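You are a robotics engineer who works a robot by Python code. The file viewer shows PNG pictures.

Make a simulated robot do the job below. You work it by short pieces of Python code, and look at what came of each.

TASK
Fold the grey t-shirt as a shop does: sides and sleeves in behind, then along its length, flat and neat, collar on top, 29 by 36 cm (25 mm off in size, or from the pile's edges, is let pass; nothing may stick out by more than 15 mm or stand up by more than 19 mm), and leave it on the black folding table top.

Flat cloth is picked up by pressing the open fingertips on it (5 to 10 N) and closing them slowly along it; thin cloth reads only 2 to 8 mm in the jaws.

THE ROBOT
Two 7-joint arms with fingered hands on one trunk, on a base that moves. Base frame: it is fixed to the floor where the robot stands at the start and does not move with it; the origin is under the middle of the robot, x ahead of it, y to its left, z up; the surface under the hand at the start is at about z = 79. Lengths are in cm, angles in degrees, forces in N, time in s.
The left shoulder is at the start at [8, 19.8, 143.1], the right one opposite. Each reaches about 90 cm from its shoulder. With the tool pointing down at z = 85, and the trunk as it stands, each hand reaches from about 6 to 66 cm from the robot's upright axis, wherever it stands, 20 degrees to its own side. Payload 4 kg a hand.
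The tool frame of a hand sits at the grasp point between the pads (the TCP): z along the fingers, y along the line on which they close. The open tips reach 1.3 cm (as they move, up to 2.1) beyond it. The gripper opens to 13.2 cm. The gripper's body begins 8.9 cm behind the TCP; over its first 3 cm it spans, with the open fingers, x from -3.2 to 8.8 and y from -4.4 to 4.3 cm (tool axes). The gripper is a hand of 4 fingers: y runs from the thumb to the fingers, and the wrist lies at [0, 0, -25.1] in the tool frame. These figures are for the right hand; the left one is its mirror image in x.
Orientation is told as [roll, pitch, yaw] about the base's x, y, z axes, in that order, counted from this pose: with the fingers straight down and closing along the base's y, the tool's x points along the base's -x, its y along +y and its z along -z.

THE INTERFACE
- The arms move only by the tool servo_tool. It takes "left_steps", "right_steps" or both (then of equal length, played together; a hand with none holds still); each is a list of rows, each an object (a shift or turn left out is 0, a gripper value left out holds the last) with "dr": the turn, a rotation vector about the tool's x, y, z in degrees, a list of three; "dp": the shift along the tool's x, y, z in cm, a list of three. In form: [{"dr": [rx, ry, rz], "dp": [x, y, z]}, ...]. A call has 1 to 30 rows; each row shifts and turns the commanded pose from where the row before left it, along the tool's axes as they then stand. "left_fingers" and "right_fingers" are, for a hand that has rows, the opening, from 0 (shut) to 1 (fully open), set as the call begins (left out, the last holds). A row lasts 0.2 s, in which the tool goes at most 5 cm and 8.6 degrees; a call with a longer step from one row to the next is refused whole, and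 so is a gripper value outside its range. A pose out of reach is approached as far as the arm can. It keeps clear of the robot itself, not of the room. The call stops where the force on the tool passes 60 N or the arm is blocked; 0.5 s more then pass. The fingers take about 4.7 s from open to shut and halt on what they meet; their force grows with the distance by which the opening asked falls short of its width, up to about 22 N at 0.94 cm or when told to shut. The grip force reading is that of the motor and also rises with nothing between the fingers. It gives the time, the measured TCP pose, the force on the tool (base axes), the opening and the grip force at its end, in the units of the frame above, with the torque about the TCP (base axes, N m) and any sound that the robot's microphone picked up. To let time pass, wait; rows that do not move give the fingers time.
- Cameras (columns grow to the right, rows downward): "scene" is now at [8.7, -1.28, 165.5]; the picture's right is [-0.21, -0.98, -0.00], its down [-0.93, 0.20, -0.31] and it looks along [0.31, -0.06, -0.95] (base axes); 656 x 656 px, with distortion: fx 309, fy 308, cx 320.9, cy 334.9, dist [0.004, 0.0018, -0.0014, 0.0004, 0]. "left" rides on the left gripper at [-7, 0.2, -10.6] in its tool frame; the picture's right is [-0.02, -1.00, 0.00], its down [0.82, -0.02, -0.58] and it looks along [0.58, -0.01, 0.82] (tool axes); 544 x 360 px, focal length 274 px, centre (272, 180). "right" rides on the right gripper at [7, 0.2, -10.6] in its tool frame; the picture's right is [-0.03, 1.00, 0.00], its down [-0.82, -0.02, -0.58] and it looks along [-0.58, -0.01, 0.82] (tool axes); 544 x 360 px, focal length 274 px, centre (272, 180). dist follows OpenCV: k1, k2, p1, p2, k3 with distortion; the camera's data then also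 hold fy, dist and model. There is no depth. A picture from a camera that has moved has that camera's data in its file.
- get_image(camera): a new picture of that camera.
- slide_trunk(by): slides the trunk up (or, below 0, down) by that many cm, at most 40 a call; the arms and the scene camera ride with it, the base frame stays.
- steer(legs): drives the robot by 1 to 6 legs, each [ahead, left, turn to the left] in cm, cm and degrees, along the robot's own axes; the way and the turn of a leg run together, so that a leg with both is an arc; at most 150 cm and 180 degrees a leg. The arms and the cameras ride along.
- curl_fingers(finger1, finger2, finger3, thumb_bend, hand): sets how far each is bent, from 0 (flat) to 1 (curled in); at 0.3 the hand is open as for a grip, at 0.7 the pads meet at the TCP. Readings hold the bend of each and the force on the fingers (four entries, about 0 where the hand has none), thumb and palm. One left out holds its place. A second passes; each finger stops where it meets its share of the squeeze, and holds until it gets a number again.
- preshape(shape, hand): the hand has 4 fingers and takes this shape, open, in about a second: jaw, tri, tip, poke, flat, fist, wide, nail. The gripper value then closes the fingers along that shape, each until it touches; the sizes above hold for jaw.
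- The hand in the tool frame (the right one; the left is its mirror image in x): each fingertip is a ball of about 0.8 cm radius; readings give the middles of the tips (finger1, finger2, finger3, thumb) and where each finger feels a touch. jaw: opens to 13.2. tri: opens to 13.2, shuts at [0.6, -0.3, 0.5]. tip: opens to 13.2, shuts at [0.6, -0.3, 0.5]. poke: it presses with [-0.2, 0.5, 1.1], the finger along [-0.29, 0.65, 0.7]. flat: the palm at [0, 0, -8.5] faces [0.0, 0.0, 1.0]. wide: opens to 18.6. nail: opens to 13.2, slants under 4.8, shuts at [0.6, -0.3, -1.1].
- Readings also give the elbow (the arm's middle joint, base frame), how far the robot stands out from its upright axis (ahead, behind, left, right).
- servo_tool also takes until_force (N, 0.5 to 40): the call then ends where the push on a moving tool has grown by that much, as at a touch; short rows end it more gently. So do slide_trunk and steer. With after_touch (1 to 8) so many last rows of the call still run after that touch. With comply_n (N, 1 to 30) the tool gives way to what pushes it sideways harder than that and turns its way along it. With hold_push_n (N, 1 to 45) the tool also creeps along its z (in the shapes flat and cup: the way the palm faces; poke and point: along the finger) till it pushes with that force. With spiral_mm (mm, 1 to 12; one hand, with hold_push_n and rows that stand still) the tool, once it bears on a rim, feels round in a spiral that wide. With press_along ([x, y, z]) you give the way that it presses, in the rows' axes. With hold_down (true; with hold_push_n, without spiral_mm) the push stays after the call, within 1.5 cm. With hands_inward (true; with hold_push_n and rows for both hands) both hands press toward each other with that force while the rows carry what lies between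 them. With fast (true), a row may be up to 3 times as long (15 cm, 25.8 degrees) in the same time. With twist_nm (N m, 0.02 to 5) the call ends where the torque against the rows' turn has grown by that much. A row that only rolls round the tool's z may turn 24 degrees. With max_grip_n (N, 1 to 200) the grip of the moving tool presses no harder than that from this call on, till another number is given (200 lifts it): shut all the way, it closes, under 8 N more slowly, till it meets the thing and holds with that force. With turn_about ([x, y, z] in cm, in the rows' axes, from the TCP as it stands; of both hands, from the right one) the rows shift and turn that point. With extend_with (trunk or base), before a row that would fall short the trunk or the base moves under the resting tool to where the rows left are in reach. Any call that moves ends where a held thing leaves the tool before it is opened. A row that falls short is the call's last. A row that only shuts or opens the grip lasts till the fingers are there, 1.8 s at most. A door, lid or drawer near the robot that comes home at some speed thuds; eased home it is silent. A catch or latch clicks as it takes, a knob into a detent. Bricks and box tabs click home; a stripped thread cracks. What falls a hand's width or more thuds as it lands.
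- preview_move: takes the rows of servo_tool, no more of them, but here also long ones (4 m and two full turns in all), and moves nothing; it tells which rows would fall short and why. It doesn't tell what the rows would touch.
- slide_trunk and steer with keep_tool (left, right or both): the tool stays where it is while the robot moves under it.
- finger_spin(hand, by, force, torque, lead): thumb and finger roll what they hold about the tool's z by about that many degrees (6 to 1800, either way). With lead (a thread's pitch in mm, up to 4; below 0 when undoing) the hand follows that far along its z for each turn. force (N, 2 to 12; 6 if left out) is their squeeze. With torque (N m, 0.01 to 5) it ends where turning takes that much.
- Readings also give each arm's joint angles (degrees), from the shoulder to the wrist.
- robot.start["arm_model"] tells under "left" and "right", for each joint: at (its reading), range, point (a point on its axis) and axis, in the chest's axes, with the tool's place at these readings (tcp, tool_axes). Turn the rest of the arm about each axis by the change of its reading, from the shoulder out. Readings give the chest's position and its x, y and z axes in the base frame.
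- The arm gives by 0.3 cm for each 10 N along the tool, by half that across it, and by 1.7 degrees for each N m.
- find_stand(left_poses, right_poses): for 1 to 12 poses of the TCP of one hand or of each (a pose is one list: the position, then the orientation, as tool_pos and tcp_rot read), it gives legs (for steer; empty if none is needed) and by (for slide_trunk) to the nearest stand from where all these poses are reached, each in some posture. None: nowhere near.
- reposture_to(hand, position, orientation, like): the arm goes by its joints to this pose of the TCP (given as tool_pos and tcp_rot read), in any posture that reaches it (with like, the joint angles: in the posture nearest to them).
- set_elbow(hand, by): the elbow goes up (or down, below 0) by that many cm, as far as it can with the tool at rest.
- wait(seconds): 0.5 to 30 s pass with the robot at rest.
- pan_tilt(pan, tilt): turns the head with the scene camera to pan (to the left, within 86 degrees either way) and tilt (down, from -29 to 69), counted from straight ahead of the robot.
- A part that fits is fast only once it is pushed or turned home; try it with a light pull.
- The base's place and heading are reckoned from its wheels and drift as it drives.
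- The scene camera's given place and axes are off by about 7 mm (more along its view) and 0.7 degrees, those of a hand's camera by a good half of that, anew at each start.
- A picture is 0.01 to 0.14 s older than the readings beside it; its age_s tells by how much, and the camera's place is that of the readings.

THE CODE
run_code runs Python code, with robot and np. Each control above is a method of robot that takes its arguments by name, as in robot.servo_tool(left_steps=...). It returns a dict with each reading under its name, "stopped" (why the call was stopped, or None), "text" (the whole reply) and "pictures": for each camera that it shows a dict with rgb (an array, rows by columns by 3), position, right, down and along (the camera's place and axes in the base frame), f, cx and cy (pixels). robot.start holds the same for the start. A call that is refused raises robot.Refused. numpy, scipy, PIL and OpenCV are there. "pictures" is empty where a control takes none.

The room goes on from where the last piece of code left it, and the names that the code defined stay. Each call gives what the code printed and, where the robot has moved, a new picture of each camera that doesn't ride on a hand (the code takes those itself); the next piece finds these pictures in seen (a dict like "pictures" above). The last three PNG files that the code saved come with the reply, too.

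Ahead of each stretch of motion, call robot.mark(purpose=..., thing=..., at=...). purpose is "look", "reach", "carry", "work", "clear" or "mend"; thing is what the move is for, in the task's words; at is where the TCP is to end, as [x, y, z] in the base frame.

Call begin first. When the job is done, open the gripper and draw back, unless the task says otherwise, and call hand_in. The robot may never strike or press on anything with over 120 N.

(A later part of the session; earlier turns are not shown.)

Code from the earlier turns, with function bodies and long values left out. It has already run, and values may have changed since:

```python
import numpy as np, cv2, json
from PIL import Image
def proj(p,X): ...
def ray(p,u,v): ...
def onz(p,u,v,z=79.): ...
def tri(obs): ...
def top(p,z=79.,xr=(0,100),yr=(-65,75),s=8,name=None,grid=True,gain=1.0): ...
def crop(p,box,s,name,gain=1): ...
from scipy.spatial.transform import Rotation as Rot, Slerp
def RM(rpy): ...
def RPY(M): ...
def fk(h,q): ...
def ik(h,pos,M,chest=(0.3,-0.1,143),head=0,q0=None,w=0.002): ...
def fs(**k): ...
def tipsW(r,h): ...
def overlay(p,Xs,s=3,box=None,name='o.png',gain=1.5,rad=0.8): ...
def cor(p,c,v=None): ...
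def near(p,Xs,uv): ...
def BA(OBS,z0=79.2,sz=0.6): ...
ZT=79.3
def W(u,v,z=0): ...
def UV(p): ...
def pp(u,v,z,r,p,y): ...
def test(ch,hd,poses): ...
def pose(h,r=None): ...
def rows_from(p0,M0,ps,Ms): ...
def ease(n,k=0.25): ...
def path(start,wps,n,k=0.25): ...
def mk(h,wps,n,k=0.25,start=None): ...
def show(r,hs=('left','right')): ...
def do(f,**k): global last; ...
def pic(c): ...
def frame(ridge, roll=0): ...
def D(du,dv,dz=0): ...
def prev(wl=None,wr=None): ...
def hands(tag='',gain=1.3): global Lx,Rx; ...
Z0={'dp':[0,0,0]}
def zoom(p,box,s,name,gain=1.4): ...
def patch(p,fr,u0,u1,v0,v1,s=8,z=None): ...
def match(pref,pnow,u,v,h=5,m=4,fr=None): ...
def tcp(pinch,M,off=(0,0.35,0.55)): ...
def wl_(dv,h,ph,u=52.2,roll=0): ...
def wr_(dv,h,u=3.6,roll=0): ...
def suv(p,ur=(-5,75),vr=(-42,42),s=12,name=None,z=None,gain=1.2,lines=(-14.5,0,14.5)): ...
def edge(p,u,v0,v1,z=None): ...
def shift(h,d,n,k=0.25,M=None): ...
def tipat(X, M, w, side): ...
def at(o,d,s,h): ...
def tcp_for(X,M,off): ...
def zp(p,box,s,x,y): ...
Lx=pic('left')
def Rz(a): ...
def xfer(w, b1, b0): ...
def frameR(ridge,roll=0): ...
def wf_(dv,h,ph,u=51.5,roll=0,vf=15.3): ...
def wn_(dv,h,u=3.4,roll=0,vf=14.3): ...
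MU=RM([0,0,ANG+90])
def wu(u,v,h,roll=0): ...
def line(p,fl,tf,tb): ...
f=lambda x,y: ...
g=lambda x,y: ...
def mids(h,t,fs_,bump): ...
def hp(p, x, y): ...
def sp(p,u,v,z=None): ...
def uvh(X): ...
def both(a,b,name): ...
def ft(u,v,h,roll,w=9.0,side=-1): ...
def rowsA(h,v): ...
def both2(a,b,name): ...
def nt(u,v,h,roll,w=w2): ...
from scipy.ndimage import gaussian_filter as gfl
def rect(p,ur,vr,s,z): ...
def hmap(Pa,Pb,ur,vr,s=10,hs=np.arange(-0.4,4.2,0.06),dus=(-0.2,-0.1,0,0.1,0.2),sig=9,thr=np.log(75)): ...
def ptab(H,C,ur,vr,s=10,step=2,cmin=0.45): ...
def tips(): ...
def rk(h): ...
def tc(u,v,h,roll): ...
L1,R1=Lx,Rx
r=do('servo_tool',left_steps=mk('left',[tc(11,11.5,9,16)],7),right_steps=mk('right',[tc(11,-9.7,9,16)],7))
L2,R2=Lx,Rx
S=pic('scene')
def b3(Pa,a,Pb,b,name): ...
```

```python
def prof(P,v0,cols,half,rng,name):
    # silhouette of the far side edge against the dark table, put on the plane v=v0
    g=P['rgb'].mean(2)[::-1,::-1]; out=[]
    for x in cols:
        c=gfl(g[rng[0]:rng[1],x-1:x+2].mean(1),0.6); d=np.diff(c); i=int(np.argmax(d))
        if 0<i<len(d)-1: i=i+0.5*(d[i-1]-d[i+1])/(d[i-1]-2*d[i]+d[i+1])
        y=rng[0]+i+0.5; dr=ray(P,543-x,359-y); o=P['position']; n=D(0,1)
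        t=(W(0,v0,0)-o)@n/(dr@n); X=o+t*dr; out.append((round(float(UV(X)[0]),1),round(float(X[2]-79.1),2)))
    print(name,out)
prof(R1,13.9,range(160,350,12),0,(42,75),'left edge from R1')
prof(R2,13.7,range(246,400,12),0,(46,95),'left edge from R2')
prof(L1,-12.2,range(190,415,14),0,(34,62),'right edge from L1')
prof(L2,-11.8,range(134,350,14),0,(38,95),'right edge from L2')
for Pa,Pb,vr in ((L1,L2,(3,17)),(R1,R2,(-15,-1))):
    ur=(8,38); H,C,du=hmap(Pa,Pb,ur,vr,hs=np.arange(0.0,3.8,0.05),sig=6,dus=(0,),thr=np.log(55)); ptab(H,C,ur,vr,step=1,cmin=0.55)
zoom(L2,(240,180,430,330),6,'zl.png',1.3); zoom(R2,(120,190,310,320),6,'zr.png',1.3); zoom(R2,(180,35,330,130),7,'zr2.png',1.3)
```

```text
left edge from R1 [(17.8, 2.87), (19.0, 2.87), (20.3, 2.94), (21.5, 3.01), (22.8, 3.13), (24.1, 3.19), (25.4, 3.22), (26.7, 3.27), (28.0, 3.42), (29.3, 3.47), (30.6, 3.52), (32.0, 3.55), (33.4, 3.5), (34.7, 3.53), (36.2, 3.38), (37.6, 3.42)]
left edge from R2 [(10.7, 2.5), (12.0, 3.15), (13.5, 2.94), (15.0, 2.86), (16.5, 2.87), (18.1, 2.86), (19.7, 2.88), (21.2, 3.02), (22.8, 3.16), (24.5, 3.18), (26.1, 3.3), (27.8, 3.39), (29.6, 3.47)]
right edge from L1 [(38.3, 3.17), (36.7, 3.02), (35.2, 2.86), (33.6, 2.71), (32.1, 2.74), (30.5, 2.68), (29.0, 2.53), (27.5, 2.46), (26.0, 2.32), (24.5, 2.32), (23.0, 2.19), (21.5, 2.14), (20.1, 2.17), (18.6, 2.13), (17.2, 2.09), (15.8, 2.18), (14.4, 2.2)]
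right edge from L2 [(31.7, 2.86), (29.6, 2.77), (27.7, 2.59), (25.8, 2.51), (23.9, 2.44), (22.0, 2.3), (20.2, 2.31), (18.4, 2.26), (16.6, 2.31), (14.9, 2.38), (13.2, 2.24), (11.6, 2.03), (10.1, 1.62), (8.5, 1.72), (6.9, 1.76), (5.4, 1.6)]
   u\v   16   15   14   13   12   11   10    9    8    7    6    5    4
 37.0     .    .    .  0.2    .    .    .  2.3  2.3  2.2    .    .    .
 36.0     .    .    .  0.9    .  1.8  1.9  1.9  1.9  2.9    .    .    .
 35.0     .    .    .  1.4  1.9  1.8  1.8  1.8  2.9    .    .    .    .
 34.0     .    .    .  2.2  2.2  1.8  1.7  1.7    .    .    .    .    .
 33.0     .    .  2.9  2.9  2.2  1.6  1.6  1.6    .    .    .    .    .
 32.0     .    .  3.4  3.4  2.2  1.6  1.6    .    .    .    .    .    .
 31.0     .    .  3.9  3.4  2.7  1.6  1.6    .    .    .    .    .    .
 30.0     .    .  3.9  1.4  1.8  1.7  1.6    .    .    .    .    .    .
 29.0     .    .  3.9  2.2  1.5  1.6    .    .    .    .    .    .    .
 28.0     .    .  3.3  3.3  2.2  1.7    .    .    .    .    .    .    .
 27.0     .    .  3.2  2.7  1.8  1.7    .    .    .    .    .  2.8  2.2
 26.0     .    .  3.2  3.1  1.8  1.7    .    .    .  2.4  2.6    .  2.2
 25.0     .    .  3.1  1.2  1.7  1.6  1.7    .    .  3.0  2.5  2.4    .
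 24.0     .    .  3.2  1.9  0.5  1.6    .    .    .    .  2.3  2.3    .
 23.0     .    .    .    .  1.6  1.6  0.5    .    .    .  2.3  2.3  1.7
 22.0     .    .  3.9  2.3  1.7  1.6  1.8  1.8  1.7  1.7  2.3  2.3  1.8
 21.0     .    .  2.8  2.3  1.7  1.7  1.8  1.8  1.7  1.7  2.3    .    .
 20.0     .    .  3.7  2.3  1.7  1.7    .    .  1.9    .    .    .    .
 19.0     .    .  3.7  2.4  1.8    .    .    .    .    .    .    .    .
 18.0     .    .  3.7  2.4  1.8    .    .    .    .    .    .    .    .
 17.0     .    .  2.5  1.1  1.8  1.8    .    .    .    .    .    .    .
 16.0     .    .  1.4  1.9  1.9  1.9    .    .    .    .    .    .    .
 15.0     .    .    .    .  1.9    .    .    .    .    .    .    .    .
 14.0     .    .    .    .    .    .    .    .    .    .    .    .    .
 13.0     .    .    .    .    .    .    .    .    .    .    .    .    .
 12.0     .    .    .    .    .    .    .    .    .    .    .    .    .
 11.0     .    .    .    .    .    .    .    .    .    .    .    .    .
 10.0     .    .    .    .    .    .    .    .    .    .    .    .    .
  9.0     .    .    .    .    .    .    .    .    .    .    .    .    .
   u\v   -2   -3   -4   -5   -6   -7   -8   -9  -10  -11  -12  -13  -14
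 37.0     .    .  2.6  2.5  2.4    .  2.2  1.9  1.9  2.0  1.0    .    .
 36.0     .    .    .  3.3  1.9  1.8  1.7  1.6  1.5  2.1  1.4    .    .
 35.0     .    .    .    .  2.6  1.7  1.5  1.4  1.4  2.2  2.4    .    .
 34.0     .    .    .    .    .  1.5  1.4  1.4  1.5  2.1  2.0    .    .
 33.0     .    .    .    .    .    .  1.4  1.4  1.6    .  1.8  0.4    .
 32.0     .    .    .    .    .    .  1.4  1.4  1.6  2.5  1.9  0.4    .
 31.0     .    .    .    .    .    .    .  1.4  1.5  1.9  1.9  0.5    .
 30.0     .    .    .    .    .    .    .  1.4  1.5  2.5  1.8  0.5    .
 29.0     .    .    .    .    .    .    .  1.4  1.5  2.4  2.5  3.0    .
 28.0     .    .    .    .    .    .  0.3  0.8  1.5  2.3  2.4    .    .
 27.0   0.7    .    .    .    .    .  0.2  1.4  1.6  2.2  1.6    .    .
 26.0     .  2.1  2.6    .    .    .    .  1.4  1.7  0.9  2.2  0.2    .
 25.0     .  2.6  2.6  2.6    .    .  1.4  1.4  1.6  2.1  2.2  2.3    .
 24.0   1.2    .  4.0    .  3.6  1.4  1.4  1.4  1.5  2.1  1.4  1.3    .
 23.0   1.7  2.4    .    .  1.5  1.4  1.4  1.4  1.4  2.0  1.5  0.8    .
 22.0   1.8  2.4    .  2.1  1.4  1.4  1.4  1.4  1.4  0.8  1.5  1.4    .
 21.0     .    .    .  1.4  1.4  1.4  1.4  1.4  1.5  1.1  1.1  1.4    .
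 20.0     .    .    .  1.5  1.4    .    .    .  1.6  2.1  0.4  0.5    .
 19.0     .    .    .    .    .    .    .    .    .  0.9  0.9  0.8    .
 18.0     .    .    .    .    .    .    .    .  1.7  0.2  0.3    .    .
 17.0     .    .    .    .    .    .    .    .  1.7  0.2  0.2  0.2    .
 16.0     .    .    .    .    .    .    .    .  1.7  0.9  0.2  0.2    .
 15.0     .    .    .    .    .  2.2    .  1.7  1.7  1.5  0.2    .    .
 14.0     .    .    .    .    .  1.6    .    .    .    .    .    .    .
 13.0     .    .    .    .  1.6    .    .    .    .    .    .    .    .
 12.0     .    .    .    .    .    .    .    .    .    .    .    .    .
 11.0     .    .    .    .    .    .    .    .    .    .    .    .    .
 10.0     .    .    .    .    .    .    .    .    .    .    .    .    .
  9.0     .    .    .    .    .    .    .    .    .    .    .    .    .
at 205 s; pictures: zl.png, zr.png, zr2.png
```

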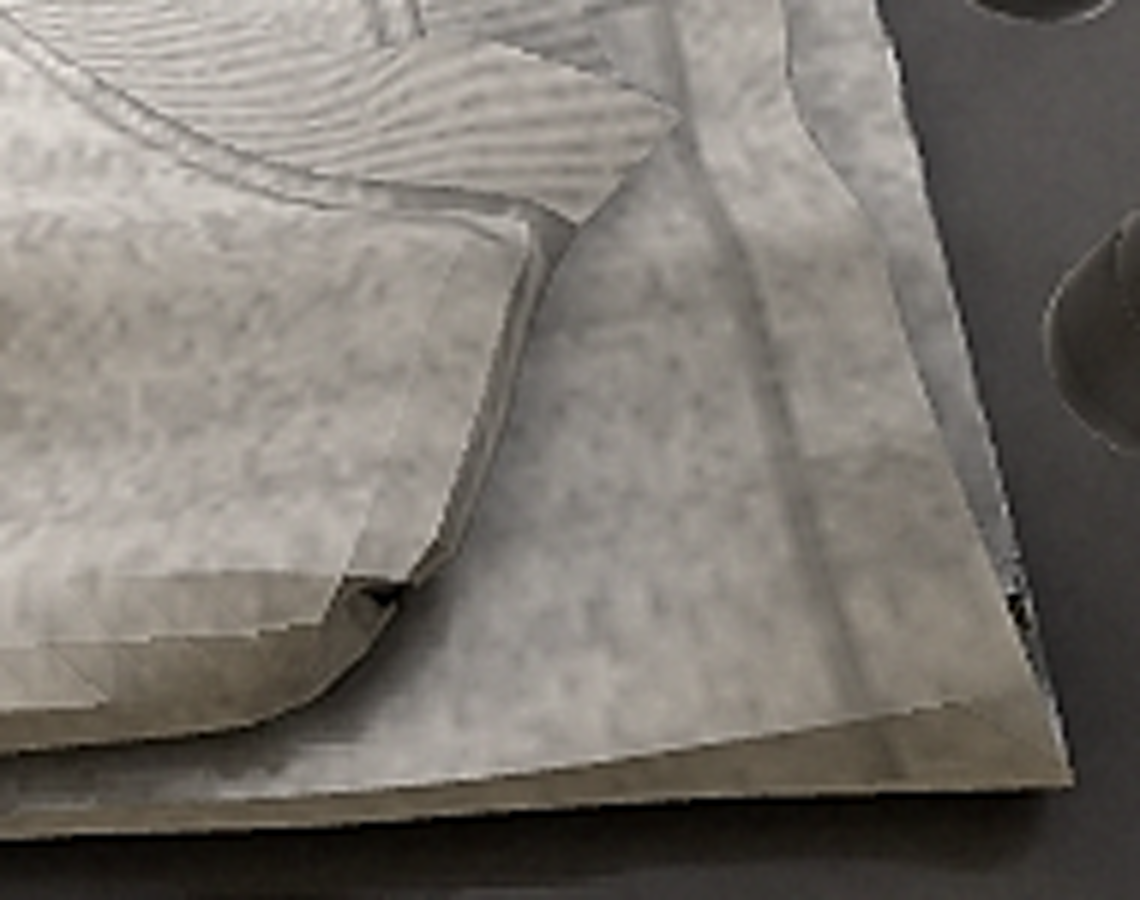

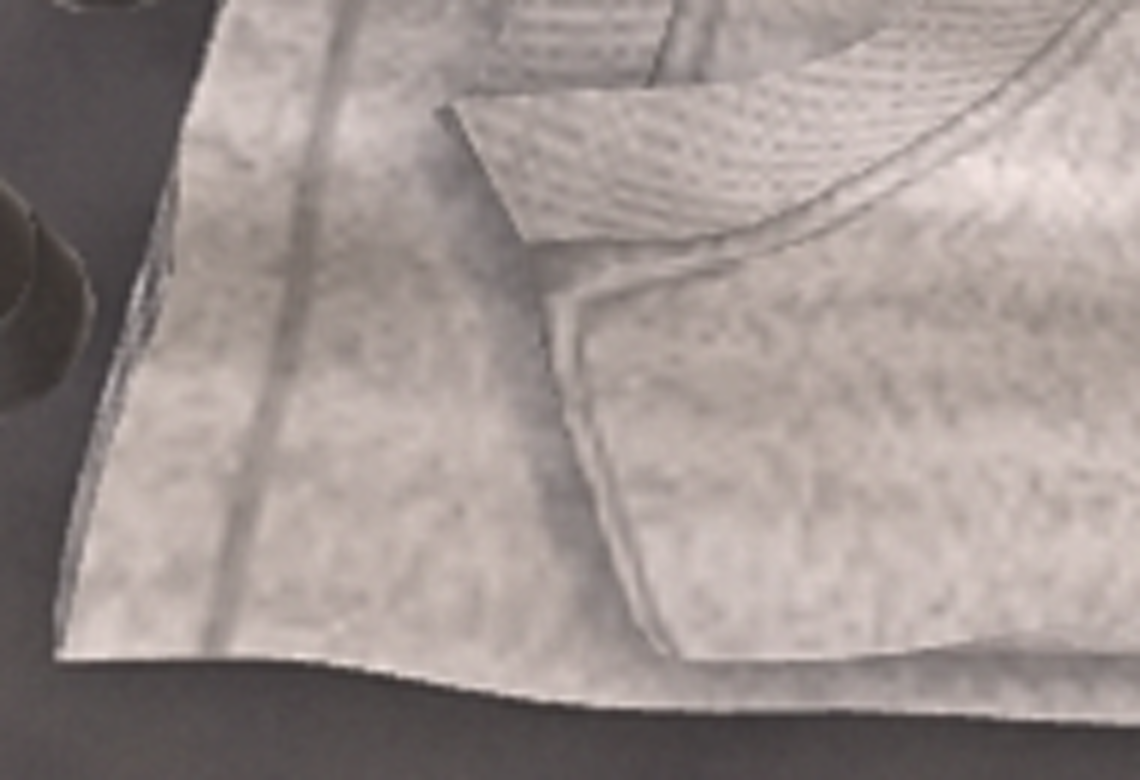

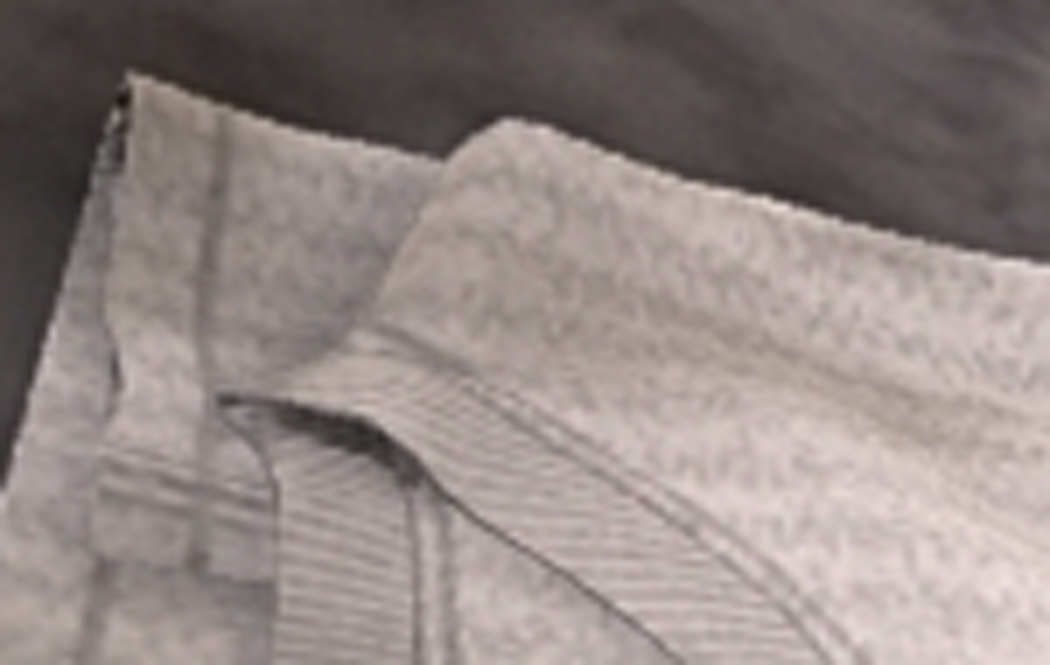

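```python
w3=6.2; gL,gR=10.8,-10.1
robot.mark(purpose='mend',thing='grey t-shirt: take both shoulder edges to bring them level with the hem',at=[float(x) for x in np.round(W(10.9,0.4,ZT+2.3),1)])
aL=[nt(7.0,gL,4.6,5,w3),nt(7.0,gL,2.7,1.5,w3)]; aR=[nt(7.0,gR,4.6,5,w3),nt(7.0,gR,2.5,1.5,w3)]
prev(aL,aR)
r=do('servo_tool',left_steps=mk('left',aL,12),right_steps=mk('right',aR,12),left_fingers=w3/13.2,right_fingers=w3/13.2)
show(r,('left','right')); tips()
hands(gain=1.15)
```

```text
every row is in reach
left fingertips at the last pose, as now bent (base frame): [[21.1, -1.3, 81.9], [21.3, -4.9, 81.9], [34.9, -4.3, 82.2], [34.7, -0.6, 82.2]]
right fingertips at the last pose, as now bent (base frame): [[22.1, -25.8, 81.7], [22.0, -22.2, 81.7], [35.6, -21.6, 82.1], [35.7, -25.2, 82.1]]
t 207.3 stopped None base [-16.34, -15.32, 3.4] chest [-16.13, -15.36, 125.1]
  left [28.01, -2.76, 82.57] [-1.6, -0.4, 92.5] F [0.3, -0.6, 4.0] w 6.15 g 0.1 ff [0.0, 0.1, 0.0, 0.0, 0.0, 0.0] q [-15.4, -17.3, 55.7, 76.5, 117.6, 149.7, -47.5]
  right [28.86, -23.72, 82.38] [-1.6, -0.2, 92.6] F [0.7, 0.1, 2.4] w 6.13 g 0.1 ff [0.0, 0.0, 0.1, 0.1, 0.0, 0.1] q [-13.7, -15.9, 50.4, 82.0, 64.5, -153.5, -100.8]
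left [array([ 6.94, 12.68,  2.67]), array([7.06, 9.11, 2.64]), array([14.79,  9.11,  2.86]), array([14.77, 12.72,  2.91])]
right [array([  6.85, -11.95,   2.51]), array([ 6.95, -8.29,  2.49]), array([14.66, -8.38,  2.63]), array([ 14.63, -11.88,   2.67])]
at 207 s; pictures: scene, hands.png
```

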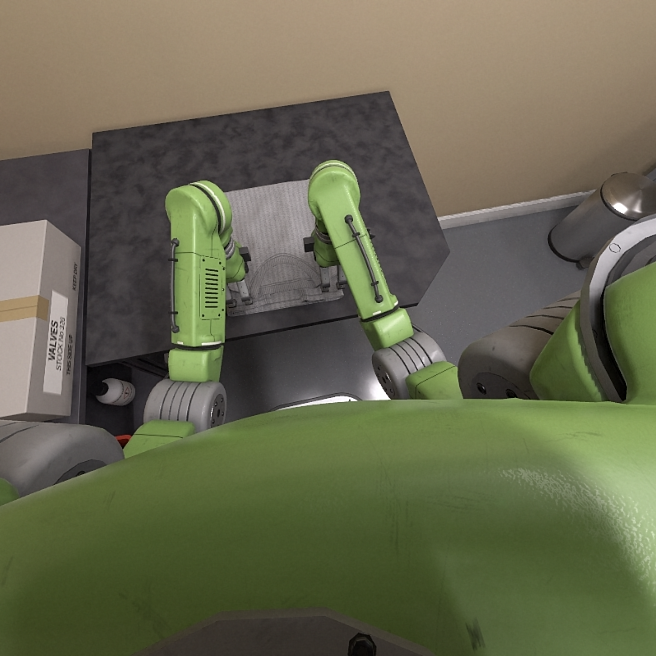

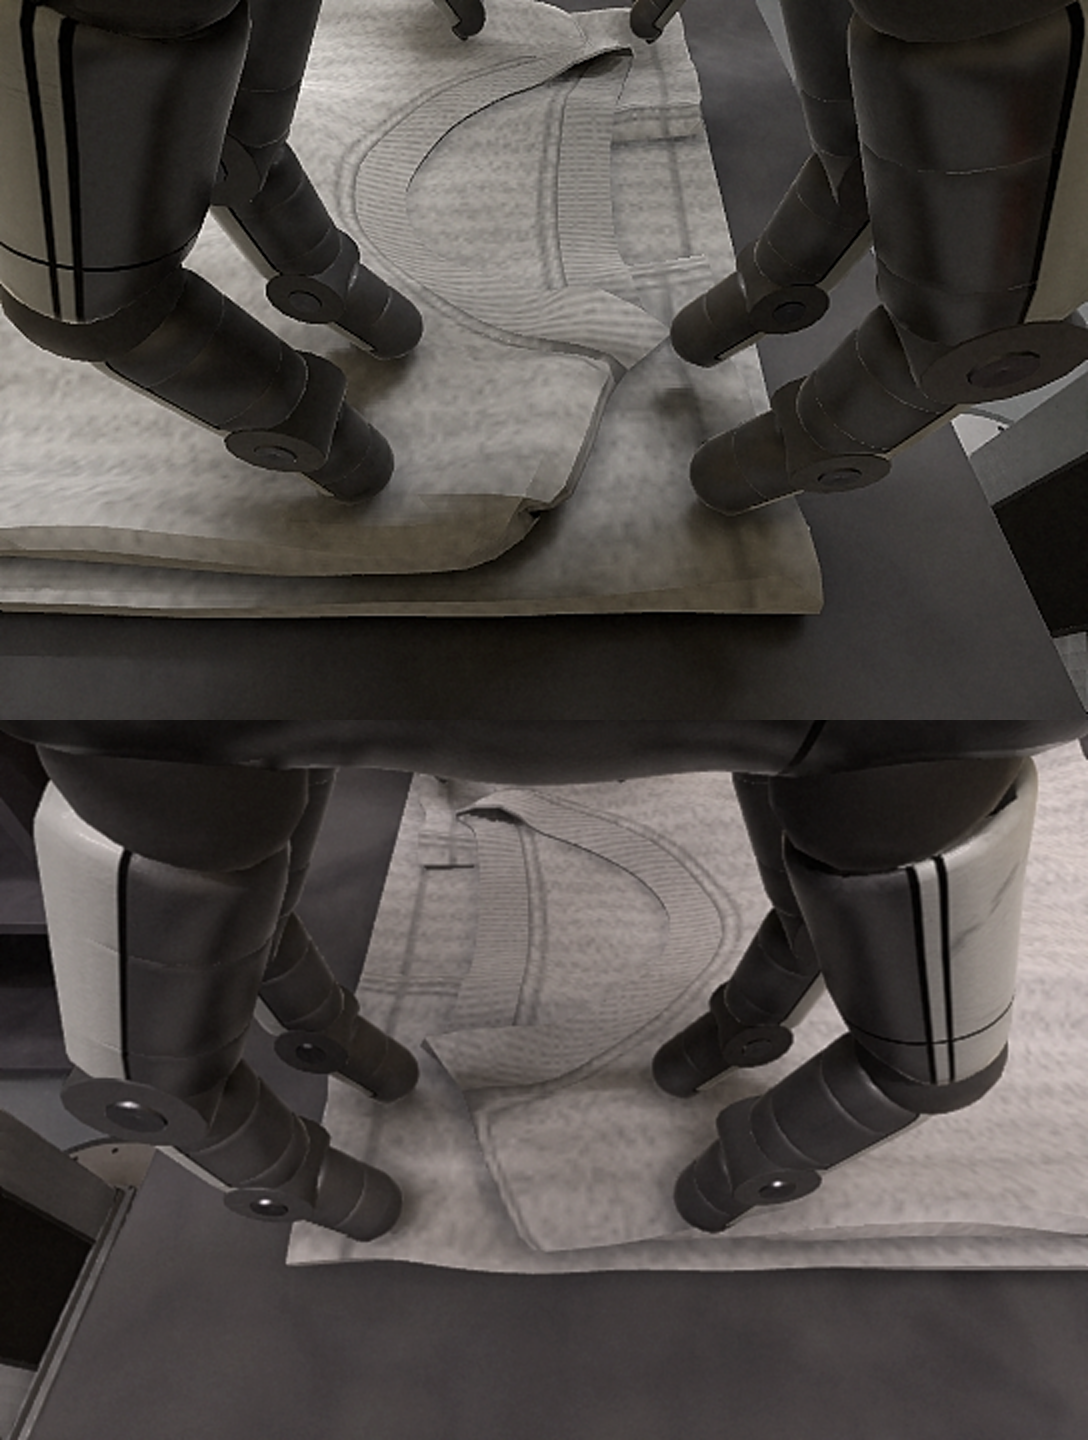

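```python
gR=-9.75
r=do('servo_tool',left_steps=mk('left',[nt(7.1,gL,1.68,1.5,w3)],4),right_steps=mk('right',[nt(7.1,gR,1.48,1.5,w3)],4))
show(r,('left','right')); tips()
def fw(h,d,n):
    p,M=pose(h); return [{'dp':[float(x) for x in M.T@D(d/n,0)]}]*n
r=do('servo_tool',left_steps=fw('left',1.85,7),right_steps=fw('right',1.85,7),left_fingers=2.3/13.2,right_fingers=2.3/13.2)
show(r,('left','right')); tips()
hands(gain=1.15)
```

```text
t 208.6 stopped None base [-16.34, -15.32, 3.4] chest [-16.15, -15.36, 125.3]
  left [28.09, -2.81, 81.63] [-1.5, 0.1, 92.5] F [0.3, 0.3, 3.1] w 6.15 g 0.1 ff [0.1, 0.1, 0.0, 0.1, 0.0, 0.1] q [-15.1, -16.1, 52.4, 77.6, 120.3, 147.1, -45.4]
  right [28.98, -23.26, 81.4] [-1.5, -0.1, 92.5] F [0.6, -0.7, 3.1] w 6.13 g 0.0 ff [0.0, 0.0, 0.0, 0.0, 0.0, 0.0] q [-14.3, -15.4, 49.2, 80.8, 60.6, -148.9, -104.0]
left [array([ 7.02, 12.63,  1.72]), array([7.14, 9.05, 1.72]), array([14.87,  9.06,  1.93]), array([14.84, 12.67,  1.95])]
right [array([  6.98, -11.49,   1.54]), array([ 7.09, -7.83,  1.51]), array([14.8 , -7.93,  1.64]), array([ 14.87, -11.44,   1.75])]
t 210.5 stopped None base [-16.34, -15.32, 3.4] chest [-16.15, -15.36, 125.29]
  left [29.91, -2.78, 81.56] [-1.5, 0.1, 92.4] F [-2.2, 0.0, 2.1] w 1.26 g 1.7 ff [0.0, 0.0, 0.1, 0.0, 0.0, 0.0] q [-14.5, -11.8, 50.5, 74.6, 121.4, 145.8, -44.9]
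  right [30.8, -23.24, 81.38] [-1.4, -0.1, 92.5] F [-0.3, 1.7, 2.4] w 1.13 g 1.1 ff [0.1, 0.0, 0.1, 0.1, 0.0, 0.1] q [-13.5, -11.2, 47.5, 77.8, 59.7, -147.8, -105.7]
left [array([11.86, 12.52,  1.86]), array([11.84,  8.93,  1.94]), array([13.87,  9.07,  1.79]), array([13.83, 12.53,  1.87])]
right [array([ 11.73, -11.5 ,   1.78]), array([11.74, -7.9 ,  1.59]), array([13.63, -8.  ,  1.91]), array([ 13.82, -11.47,   1.68])]
at 211 s; pictures: scene, hands.png
```

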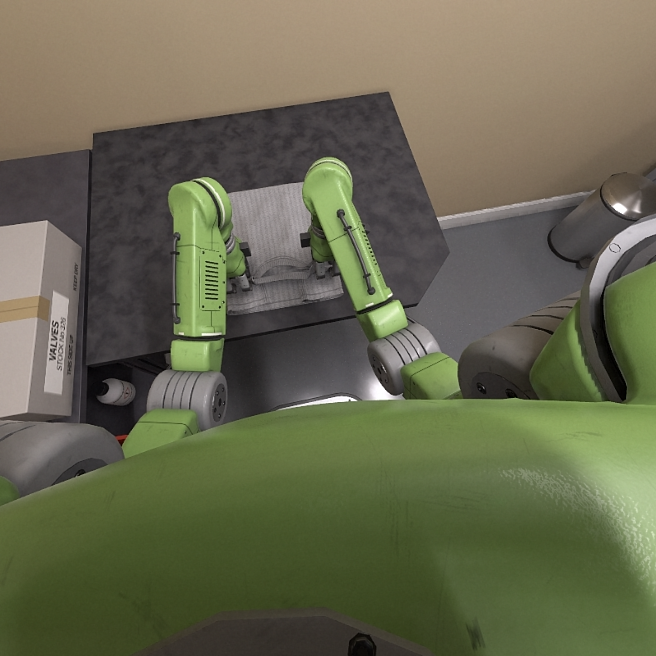

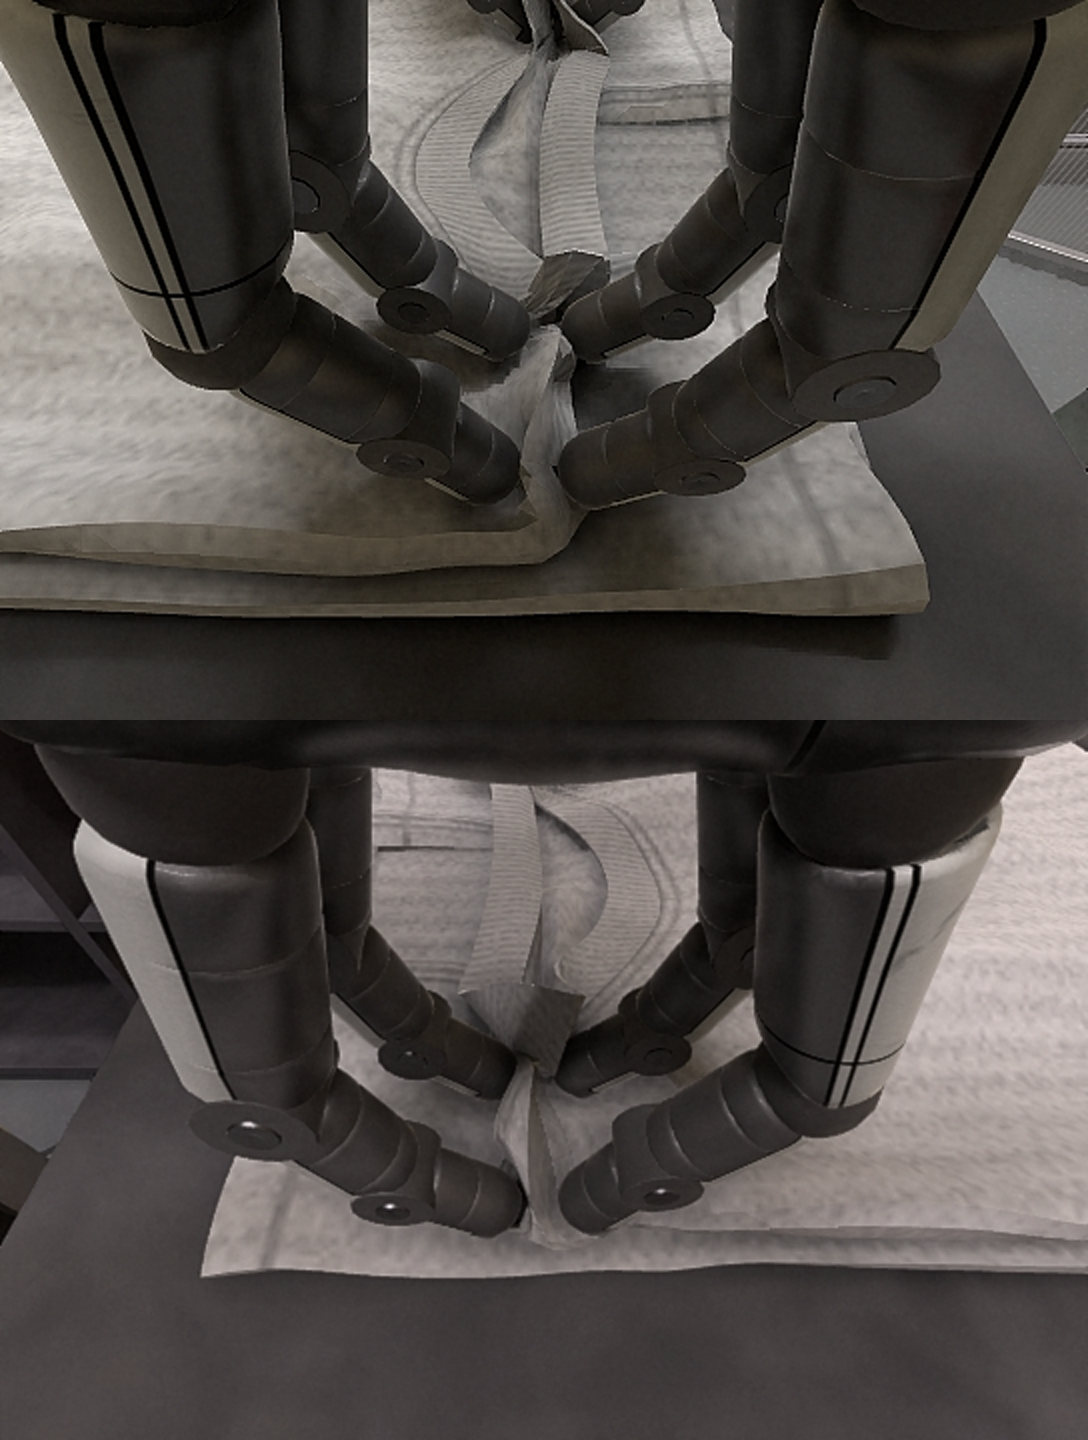

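```python
uP=12.8
pl=[wu(uP+0.2,10.8,3.6,8),wu(uP+1.6,10.8,6.5,18)]; pr=[wu(uP+0.1,-9.75,3.5,8),wu(uP+1.5,-9.75,6.5,18)]
r=do('servo_tool',left_steps=[Z0]+mk('left',pl,6),right_steps=[Z0]+mk('right',pr,6),left_fingers=0,right_fingers=0)
show(r,('left','right')); tips()
hands(gain=1.15)
S=pic('scene'); suv(S,(-4,46),(-22,24),22,'s.png',gain=1.3)
```

```text
t 213.1 stopped None base [-16.34, -15.32, 3.4] chest [-16.15, -15.36, 125.29]
  left [31.64, -2.65, 86.39] [-17.8, 0.0, 92.4] F [-1.1, 0.7, -0.8] w 0.97 g 21.7 ff [0.0, 0.0, 0.0, 0.0, 0.0, 0.0] q [-16.6, -17.5, 48.5, 92.0, 125.2, 134.2, -36.3]
  right [32.41, -23.18, 86.34] [-17.8, 0.4, 92.5] F [0.5, -0.7, 1.0] w 0.67 g 22.0 ff [0.1, 0.0, 0.0, 0.1, 0.0, 0.0] q [-16.2, -15.9, 44.2, 96.2, 45.9, -136.9, -113.9]
left [array([13.77, 12.62,  6.57]), array([13.88,  9.13,  6.54]), array([15.41,  9.02,  7.11]), array([15.33, 12.57,  7.08])]
right [array([ 13.78, -11.61,   6.57]), array([13.77, -7.96,  6.5 ]), array([15.24, -7.98,  6.94]), array([ 15.27, -11.54,   6.88])]
at 213 s; pictures: scene, hands.png, s.png
```

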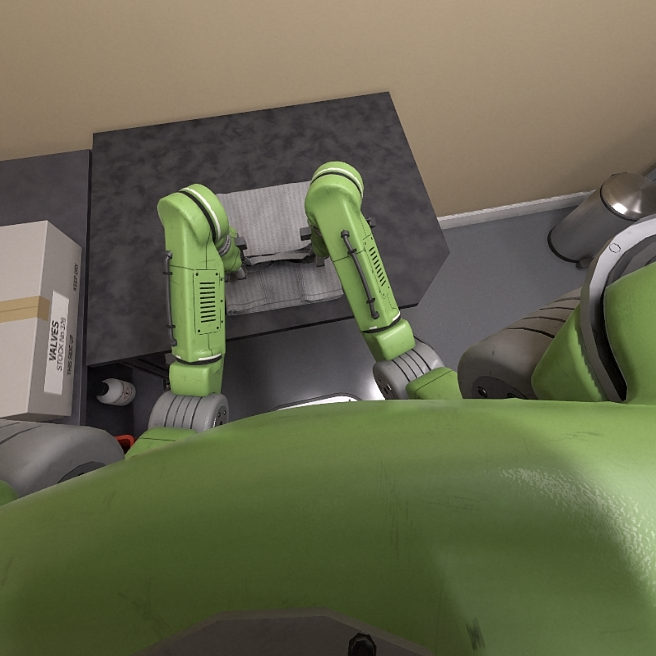

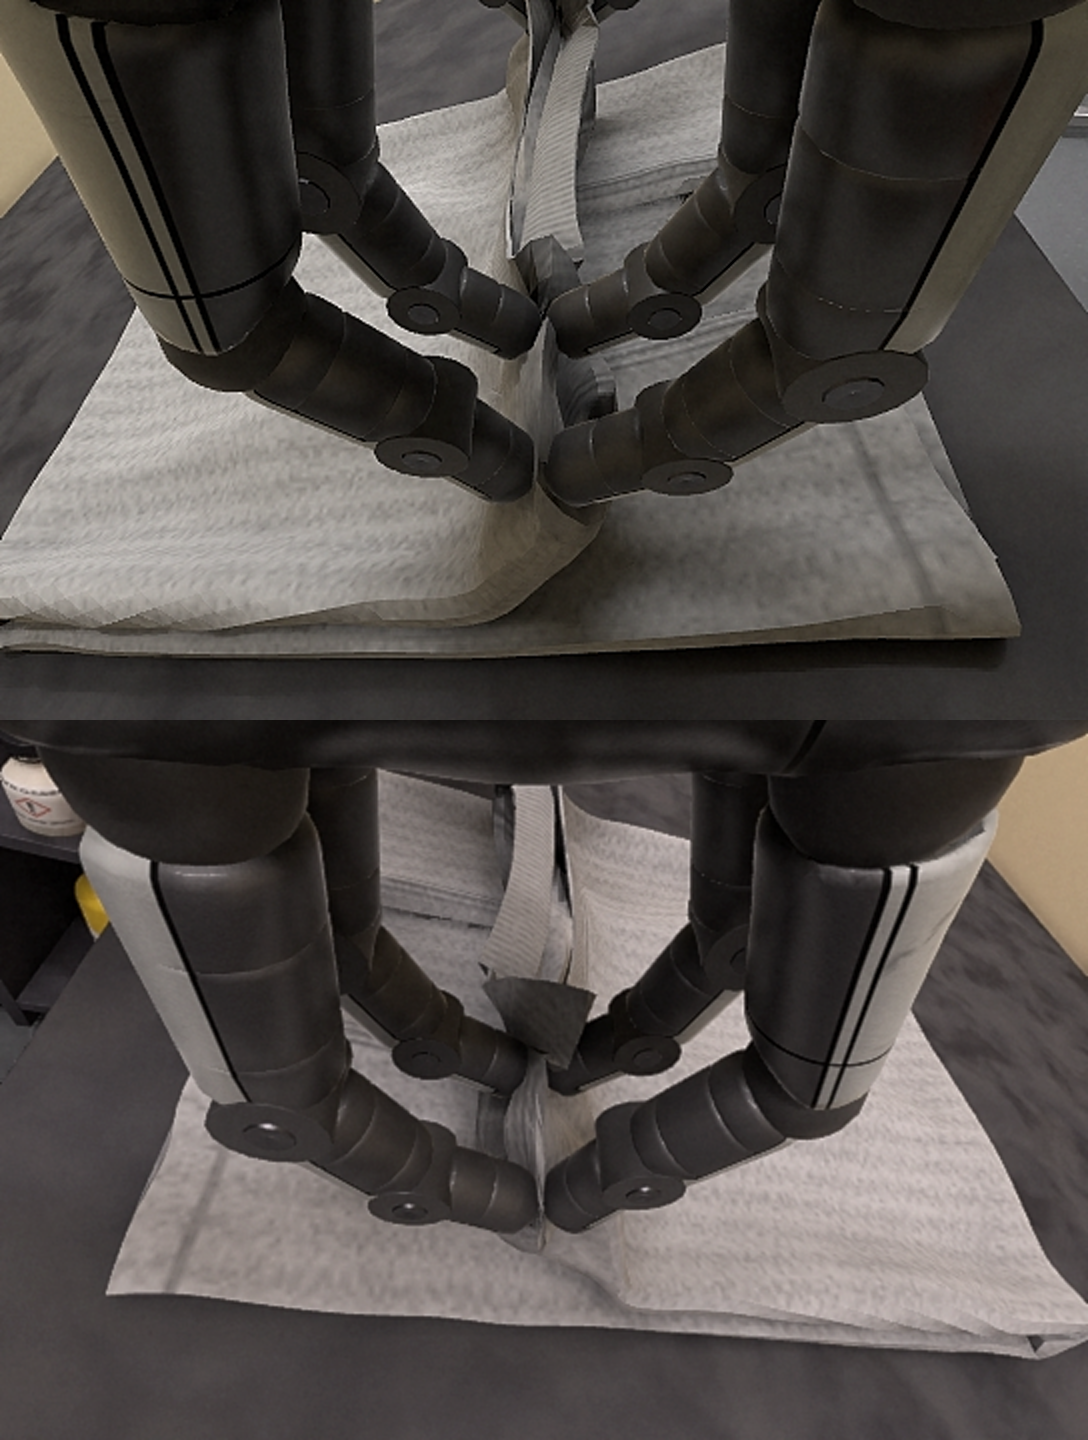

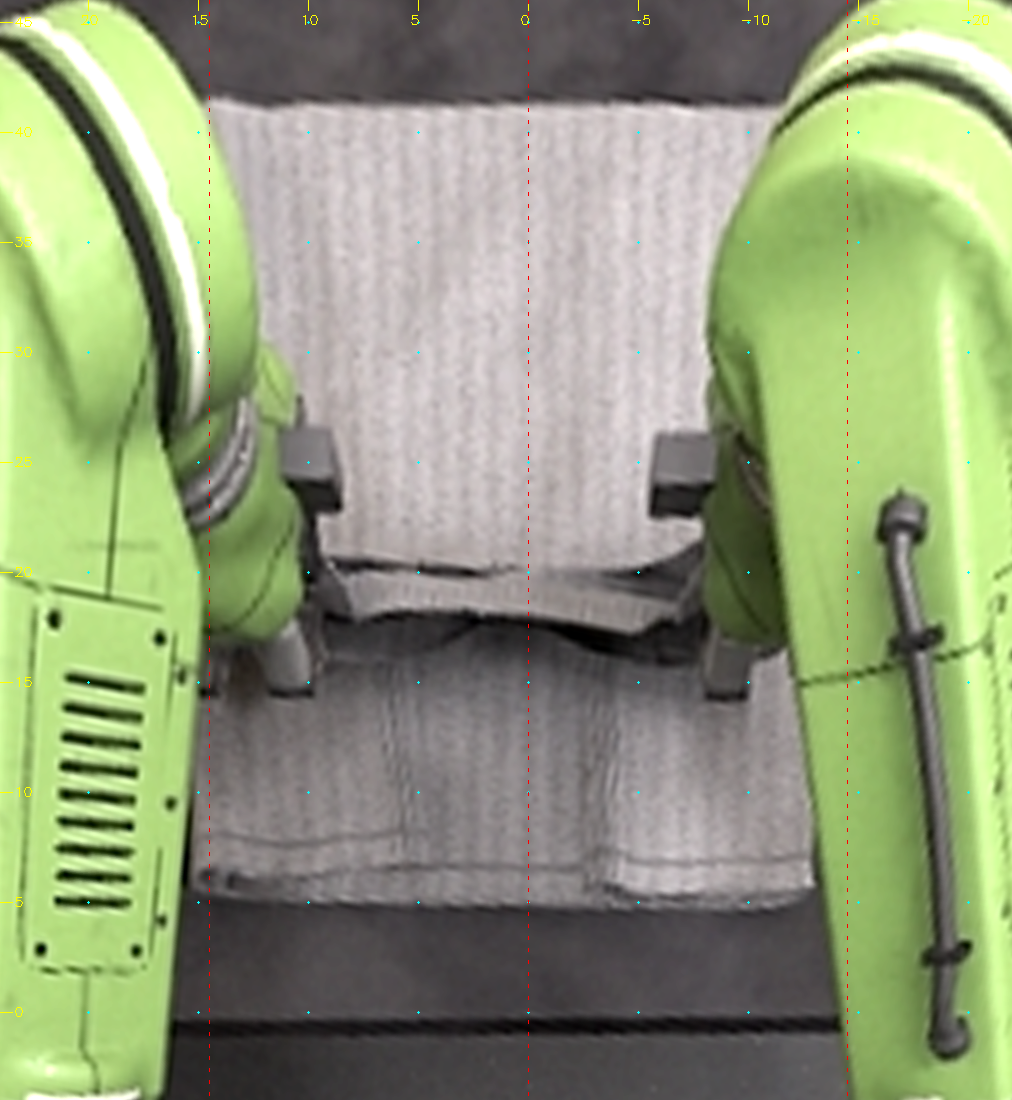

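```python
def uedge(p,v,u0,u1,z=None):
    us=np.arange(u0,u1,0.05); X=np.array([[W(u,v+d,z or ZT) for u in us] for d in (-1,-.5,0,.5,1)])
    uv=np.nan_to_num(proj(p,X),nan=-10).astype(np.float32)
    g=cv2.remap(p['rgb'].mean(2).astype(np.float32),uv[...,0],uv[...,1],cv2.INTER_CUBIC).mean(0)
    from scipy.ndimage import gaussian_filter1d as gf
    d=gf(g,3,order=1); return round(float(us[np.argmax(np.abs(d))]),2)
def meas(S,vs=(11,6,1,-4,-9),far=(37,44),near=(2,5.6)):
    print('fold(app)',[uedge(S,v,*far) for v in vs],'hem',[uedge(S,v,*near) for v in vs],'table',[uedge(S,v,-0.5,1.5) for v in (1,)])
meas(S)
print('hem L',[UV(onz(*hp(Lx,x,y),79.3)) for x,y in ((935,415),(965,480),(995,555))],UV(onz(*hp(Lx,1019,635),79.2)))
print('hem R',[UV(onz(*hp(Rx,x,y),79.3)) for x,y in ((185,1085),(155,1170),(125,1230))],UV(onz(*hp(Rx,107,1294),79.9)))
print('fold bottom corners L',UV(onz(*hp(Lx,3,650),79.2)),'R',UV(onz(*hp(Rx,1040,1358),79.2)))
```

```text
fold(app) [41.2, 41.2, 41.25, 41.3, 41.15] hem [5.05, 5.0, 4.9, 4.7, 4.65] table [-0.3]
hem L [array([4.78, 9.13]), array([ 4.76, 11.14]), array([ 4.83, 13.12])] [ 5.02 14.9 ]
hem R [array([ 4.62, -6.01]), array([ 4.79, -9.05]), array([  4.68, -10.88])] [  5.09 -12.69]
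fold bottom corners L [38.94 14.66] R [ 38.45 -13.31]
at 213 s; pictures: none, as the robot has not moved
```

```python
robot.mark(purpose='mend',thing='grey t-shirt: draw the collar end level with the hem',at=[float(x) for x in np.round(W(11.5,0.5,ZT+3.5),1)])
pl=[wu(15.0,10.8,8.3,25),wu(14.4,10.8,9.0,32)]; pr=[wu(14.9,-9.75,8.3,25),wu(14.3,-9.75,9.0,32)]
r=do('servo_tool',left_steps=mk('left',pl,6),right_steps=mk('right',pr,6))
show(r,('left','right'))
hands(gain=1.15)
S=pic('scene'); suv(S,(-4,46),(-22,24),22,'s.png',gain=1.3); meas(S)
```

```text
t 214.9 stopped None base [-16.34, -15.32, 3.4] chest [-16.2, -15.37, 125.3]
  left [31.42, -2.63, 88.87] [-32.0, 0.1, 92.9] F [1.5, 1.3, -2.2] w 0.97 g 21.9 ff [0.0, 0.0, 0.0, 0.0, 0.0, 0.0] q [-19.7, -23.8, 42.1, 107.9, 130.5, 117.4, -23.9]
  right [32.25, -23.2, 88.91] [-32.0, -0.2, 92.5] F [-0.2, 1.6, 1.6] w 0.65 g 22.3 ff [0.1, 0.1, 0.1, 0.0, 0.1, 0.0] q [-19.1, -21.7, 37.4, 112.0, 30.3, -119.7, -123.3]
fold(app) [41.2, 41.2, 41.25, 41.3, 41.15] hem [5.1, 5.0, 4.9, 4.7, 4.65] table [-0.3]
at 218 s; pictures: scene, hands.png, s.png
```

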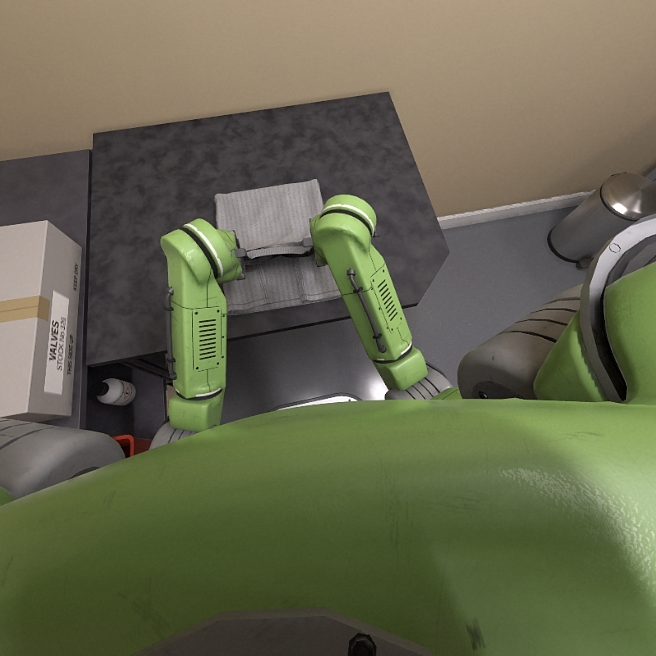

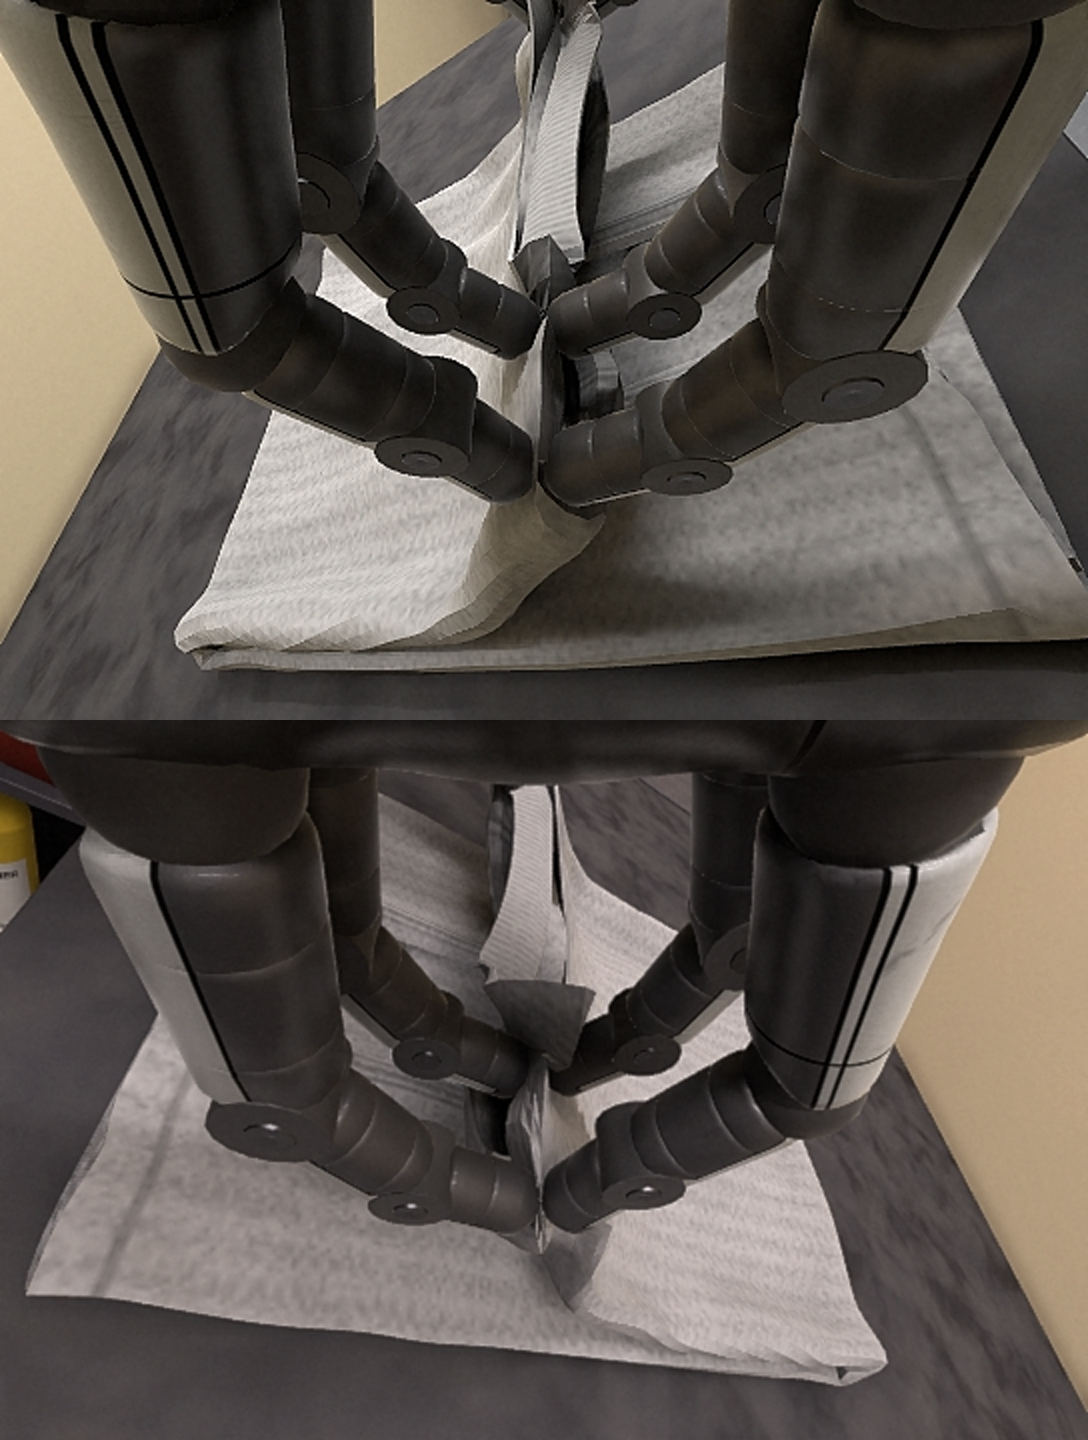

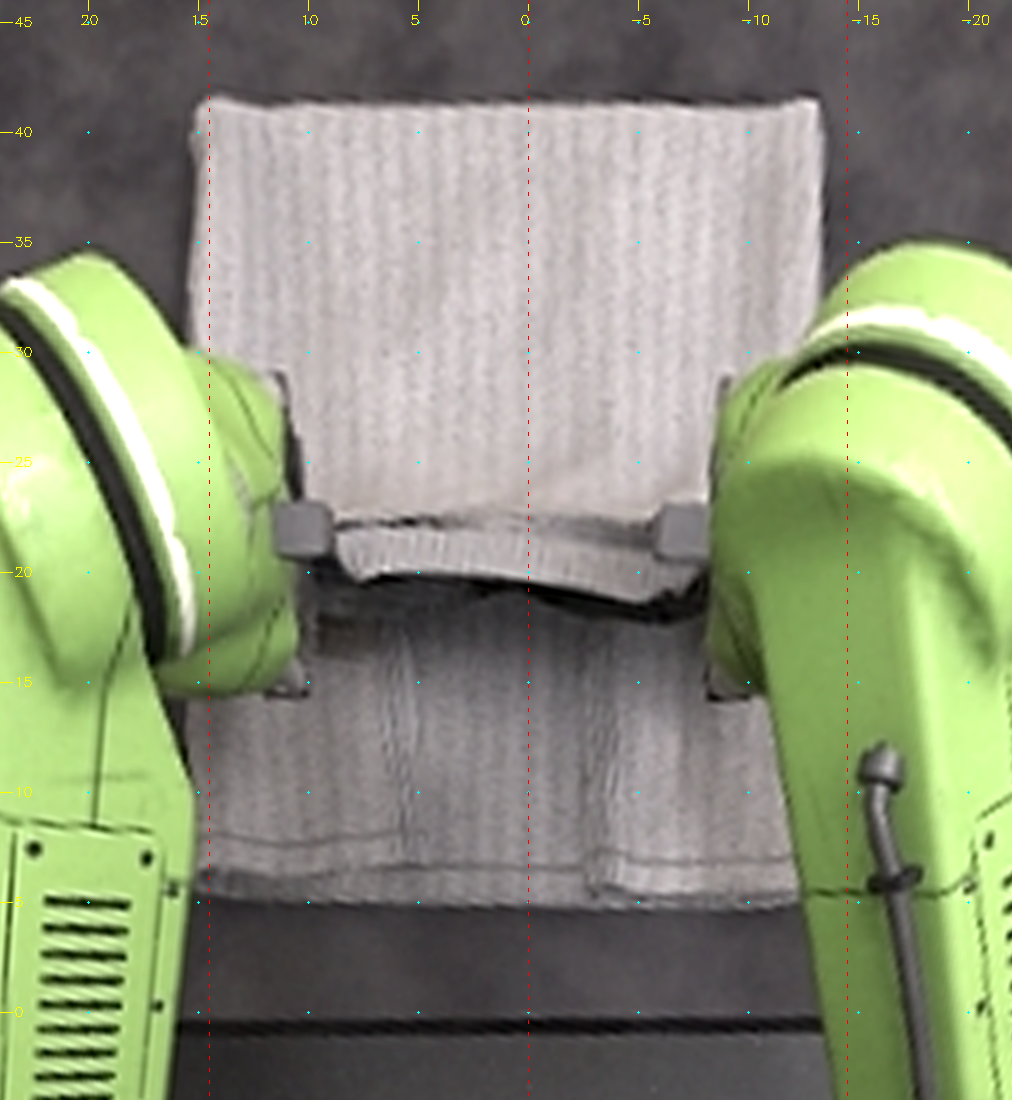

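```python
r=do('servo_tool',left_steps=mk('left',[wu(12.6,10.8,9.0,34)],5),right_steps=mk('right',[wu(12.5,-9.75,9.0,34)],5))
show(r,('left','right'))
hands(gain=1.15)
S=pic('scene'); suv(S,(-4,46),(-22,24),22,'s.png',gain=1.3); meas(S)
```

```text
t 223.8 stopped None base [-16.34, -15.32, 3.4] chest [-16.22, -15.37, 125.3]
  left [29.58, -2.75, 88.86] [-33.8, 0.2, 92.4] F [1.4, -0.1, 1.0] w 0.97 g 22.2 ff [0.1, 0.0, 0.0, 0.1, 0.0, 0.0] q [-21.3, -27.8, 40.7, 112.9, 131.1, 114.5, -21.4]
  right [30.33, -23.31, 88.8] [-34.2, 0.0, 92.5] F [0.1, -0.3, -0.4] w 0.65 g 22.2 ff [0.0, 0.0, 0.0, 0.1, 0.0, 0.0] q [-21.3, -25.9, 35.8, 116.9, 26.3, -115.9, -123.7]
fold(app) [40.95, 40.9, 40.9, 40.9, 40.95] hem [5.05, 5.0, 4.9, 4.75, 4.7] table [-0.25]
at 224 s; pictures: scene, hands.png, s.png
```

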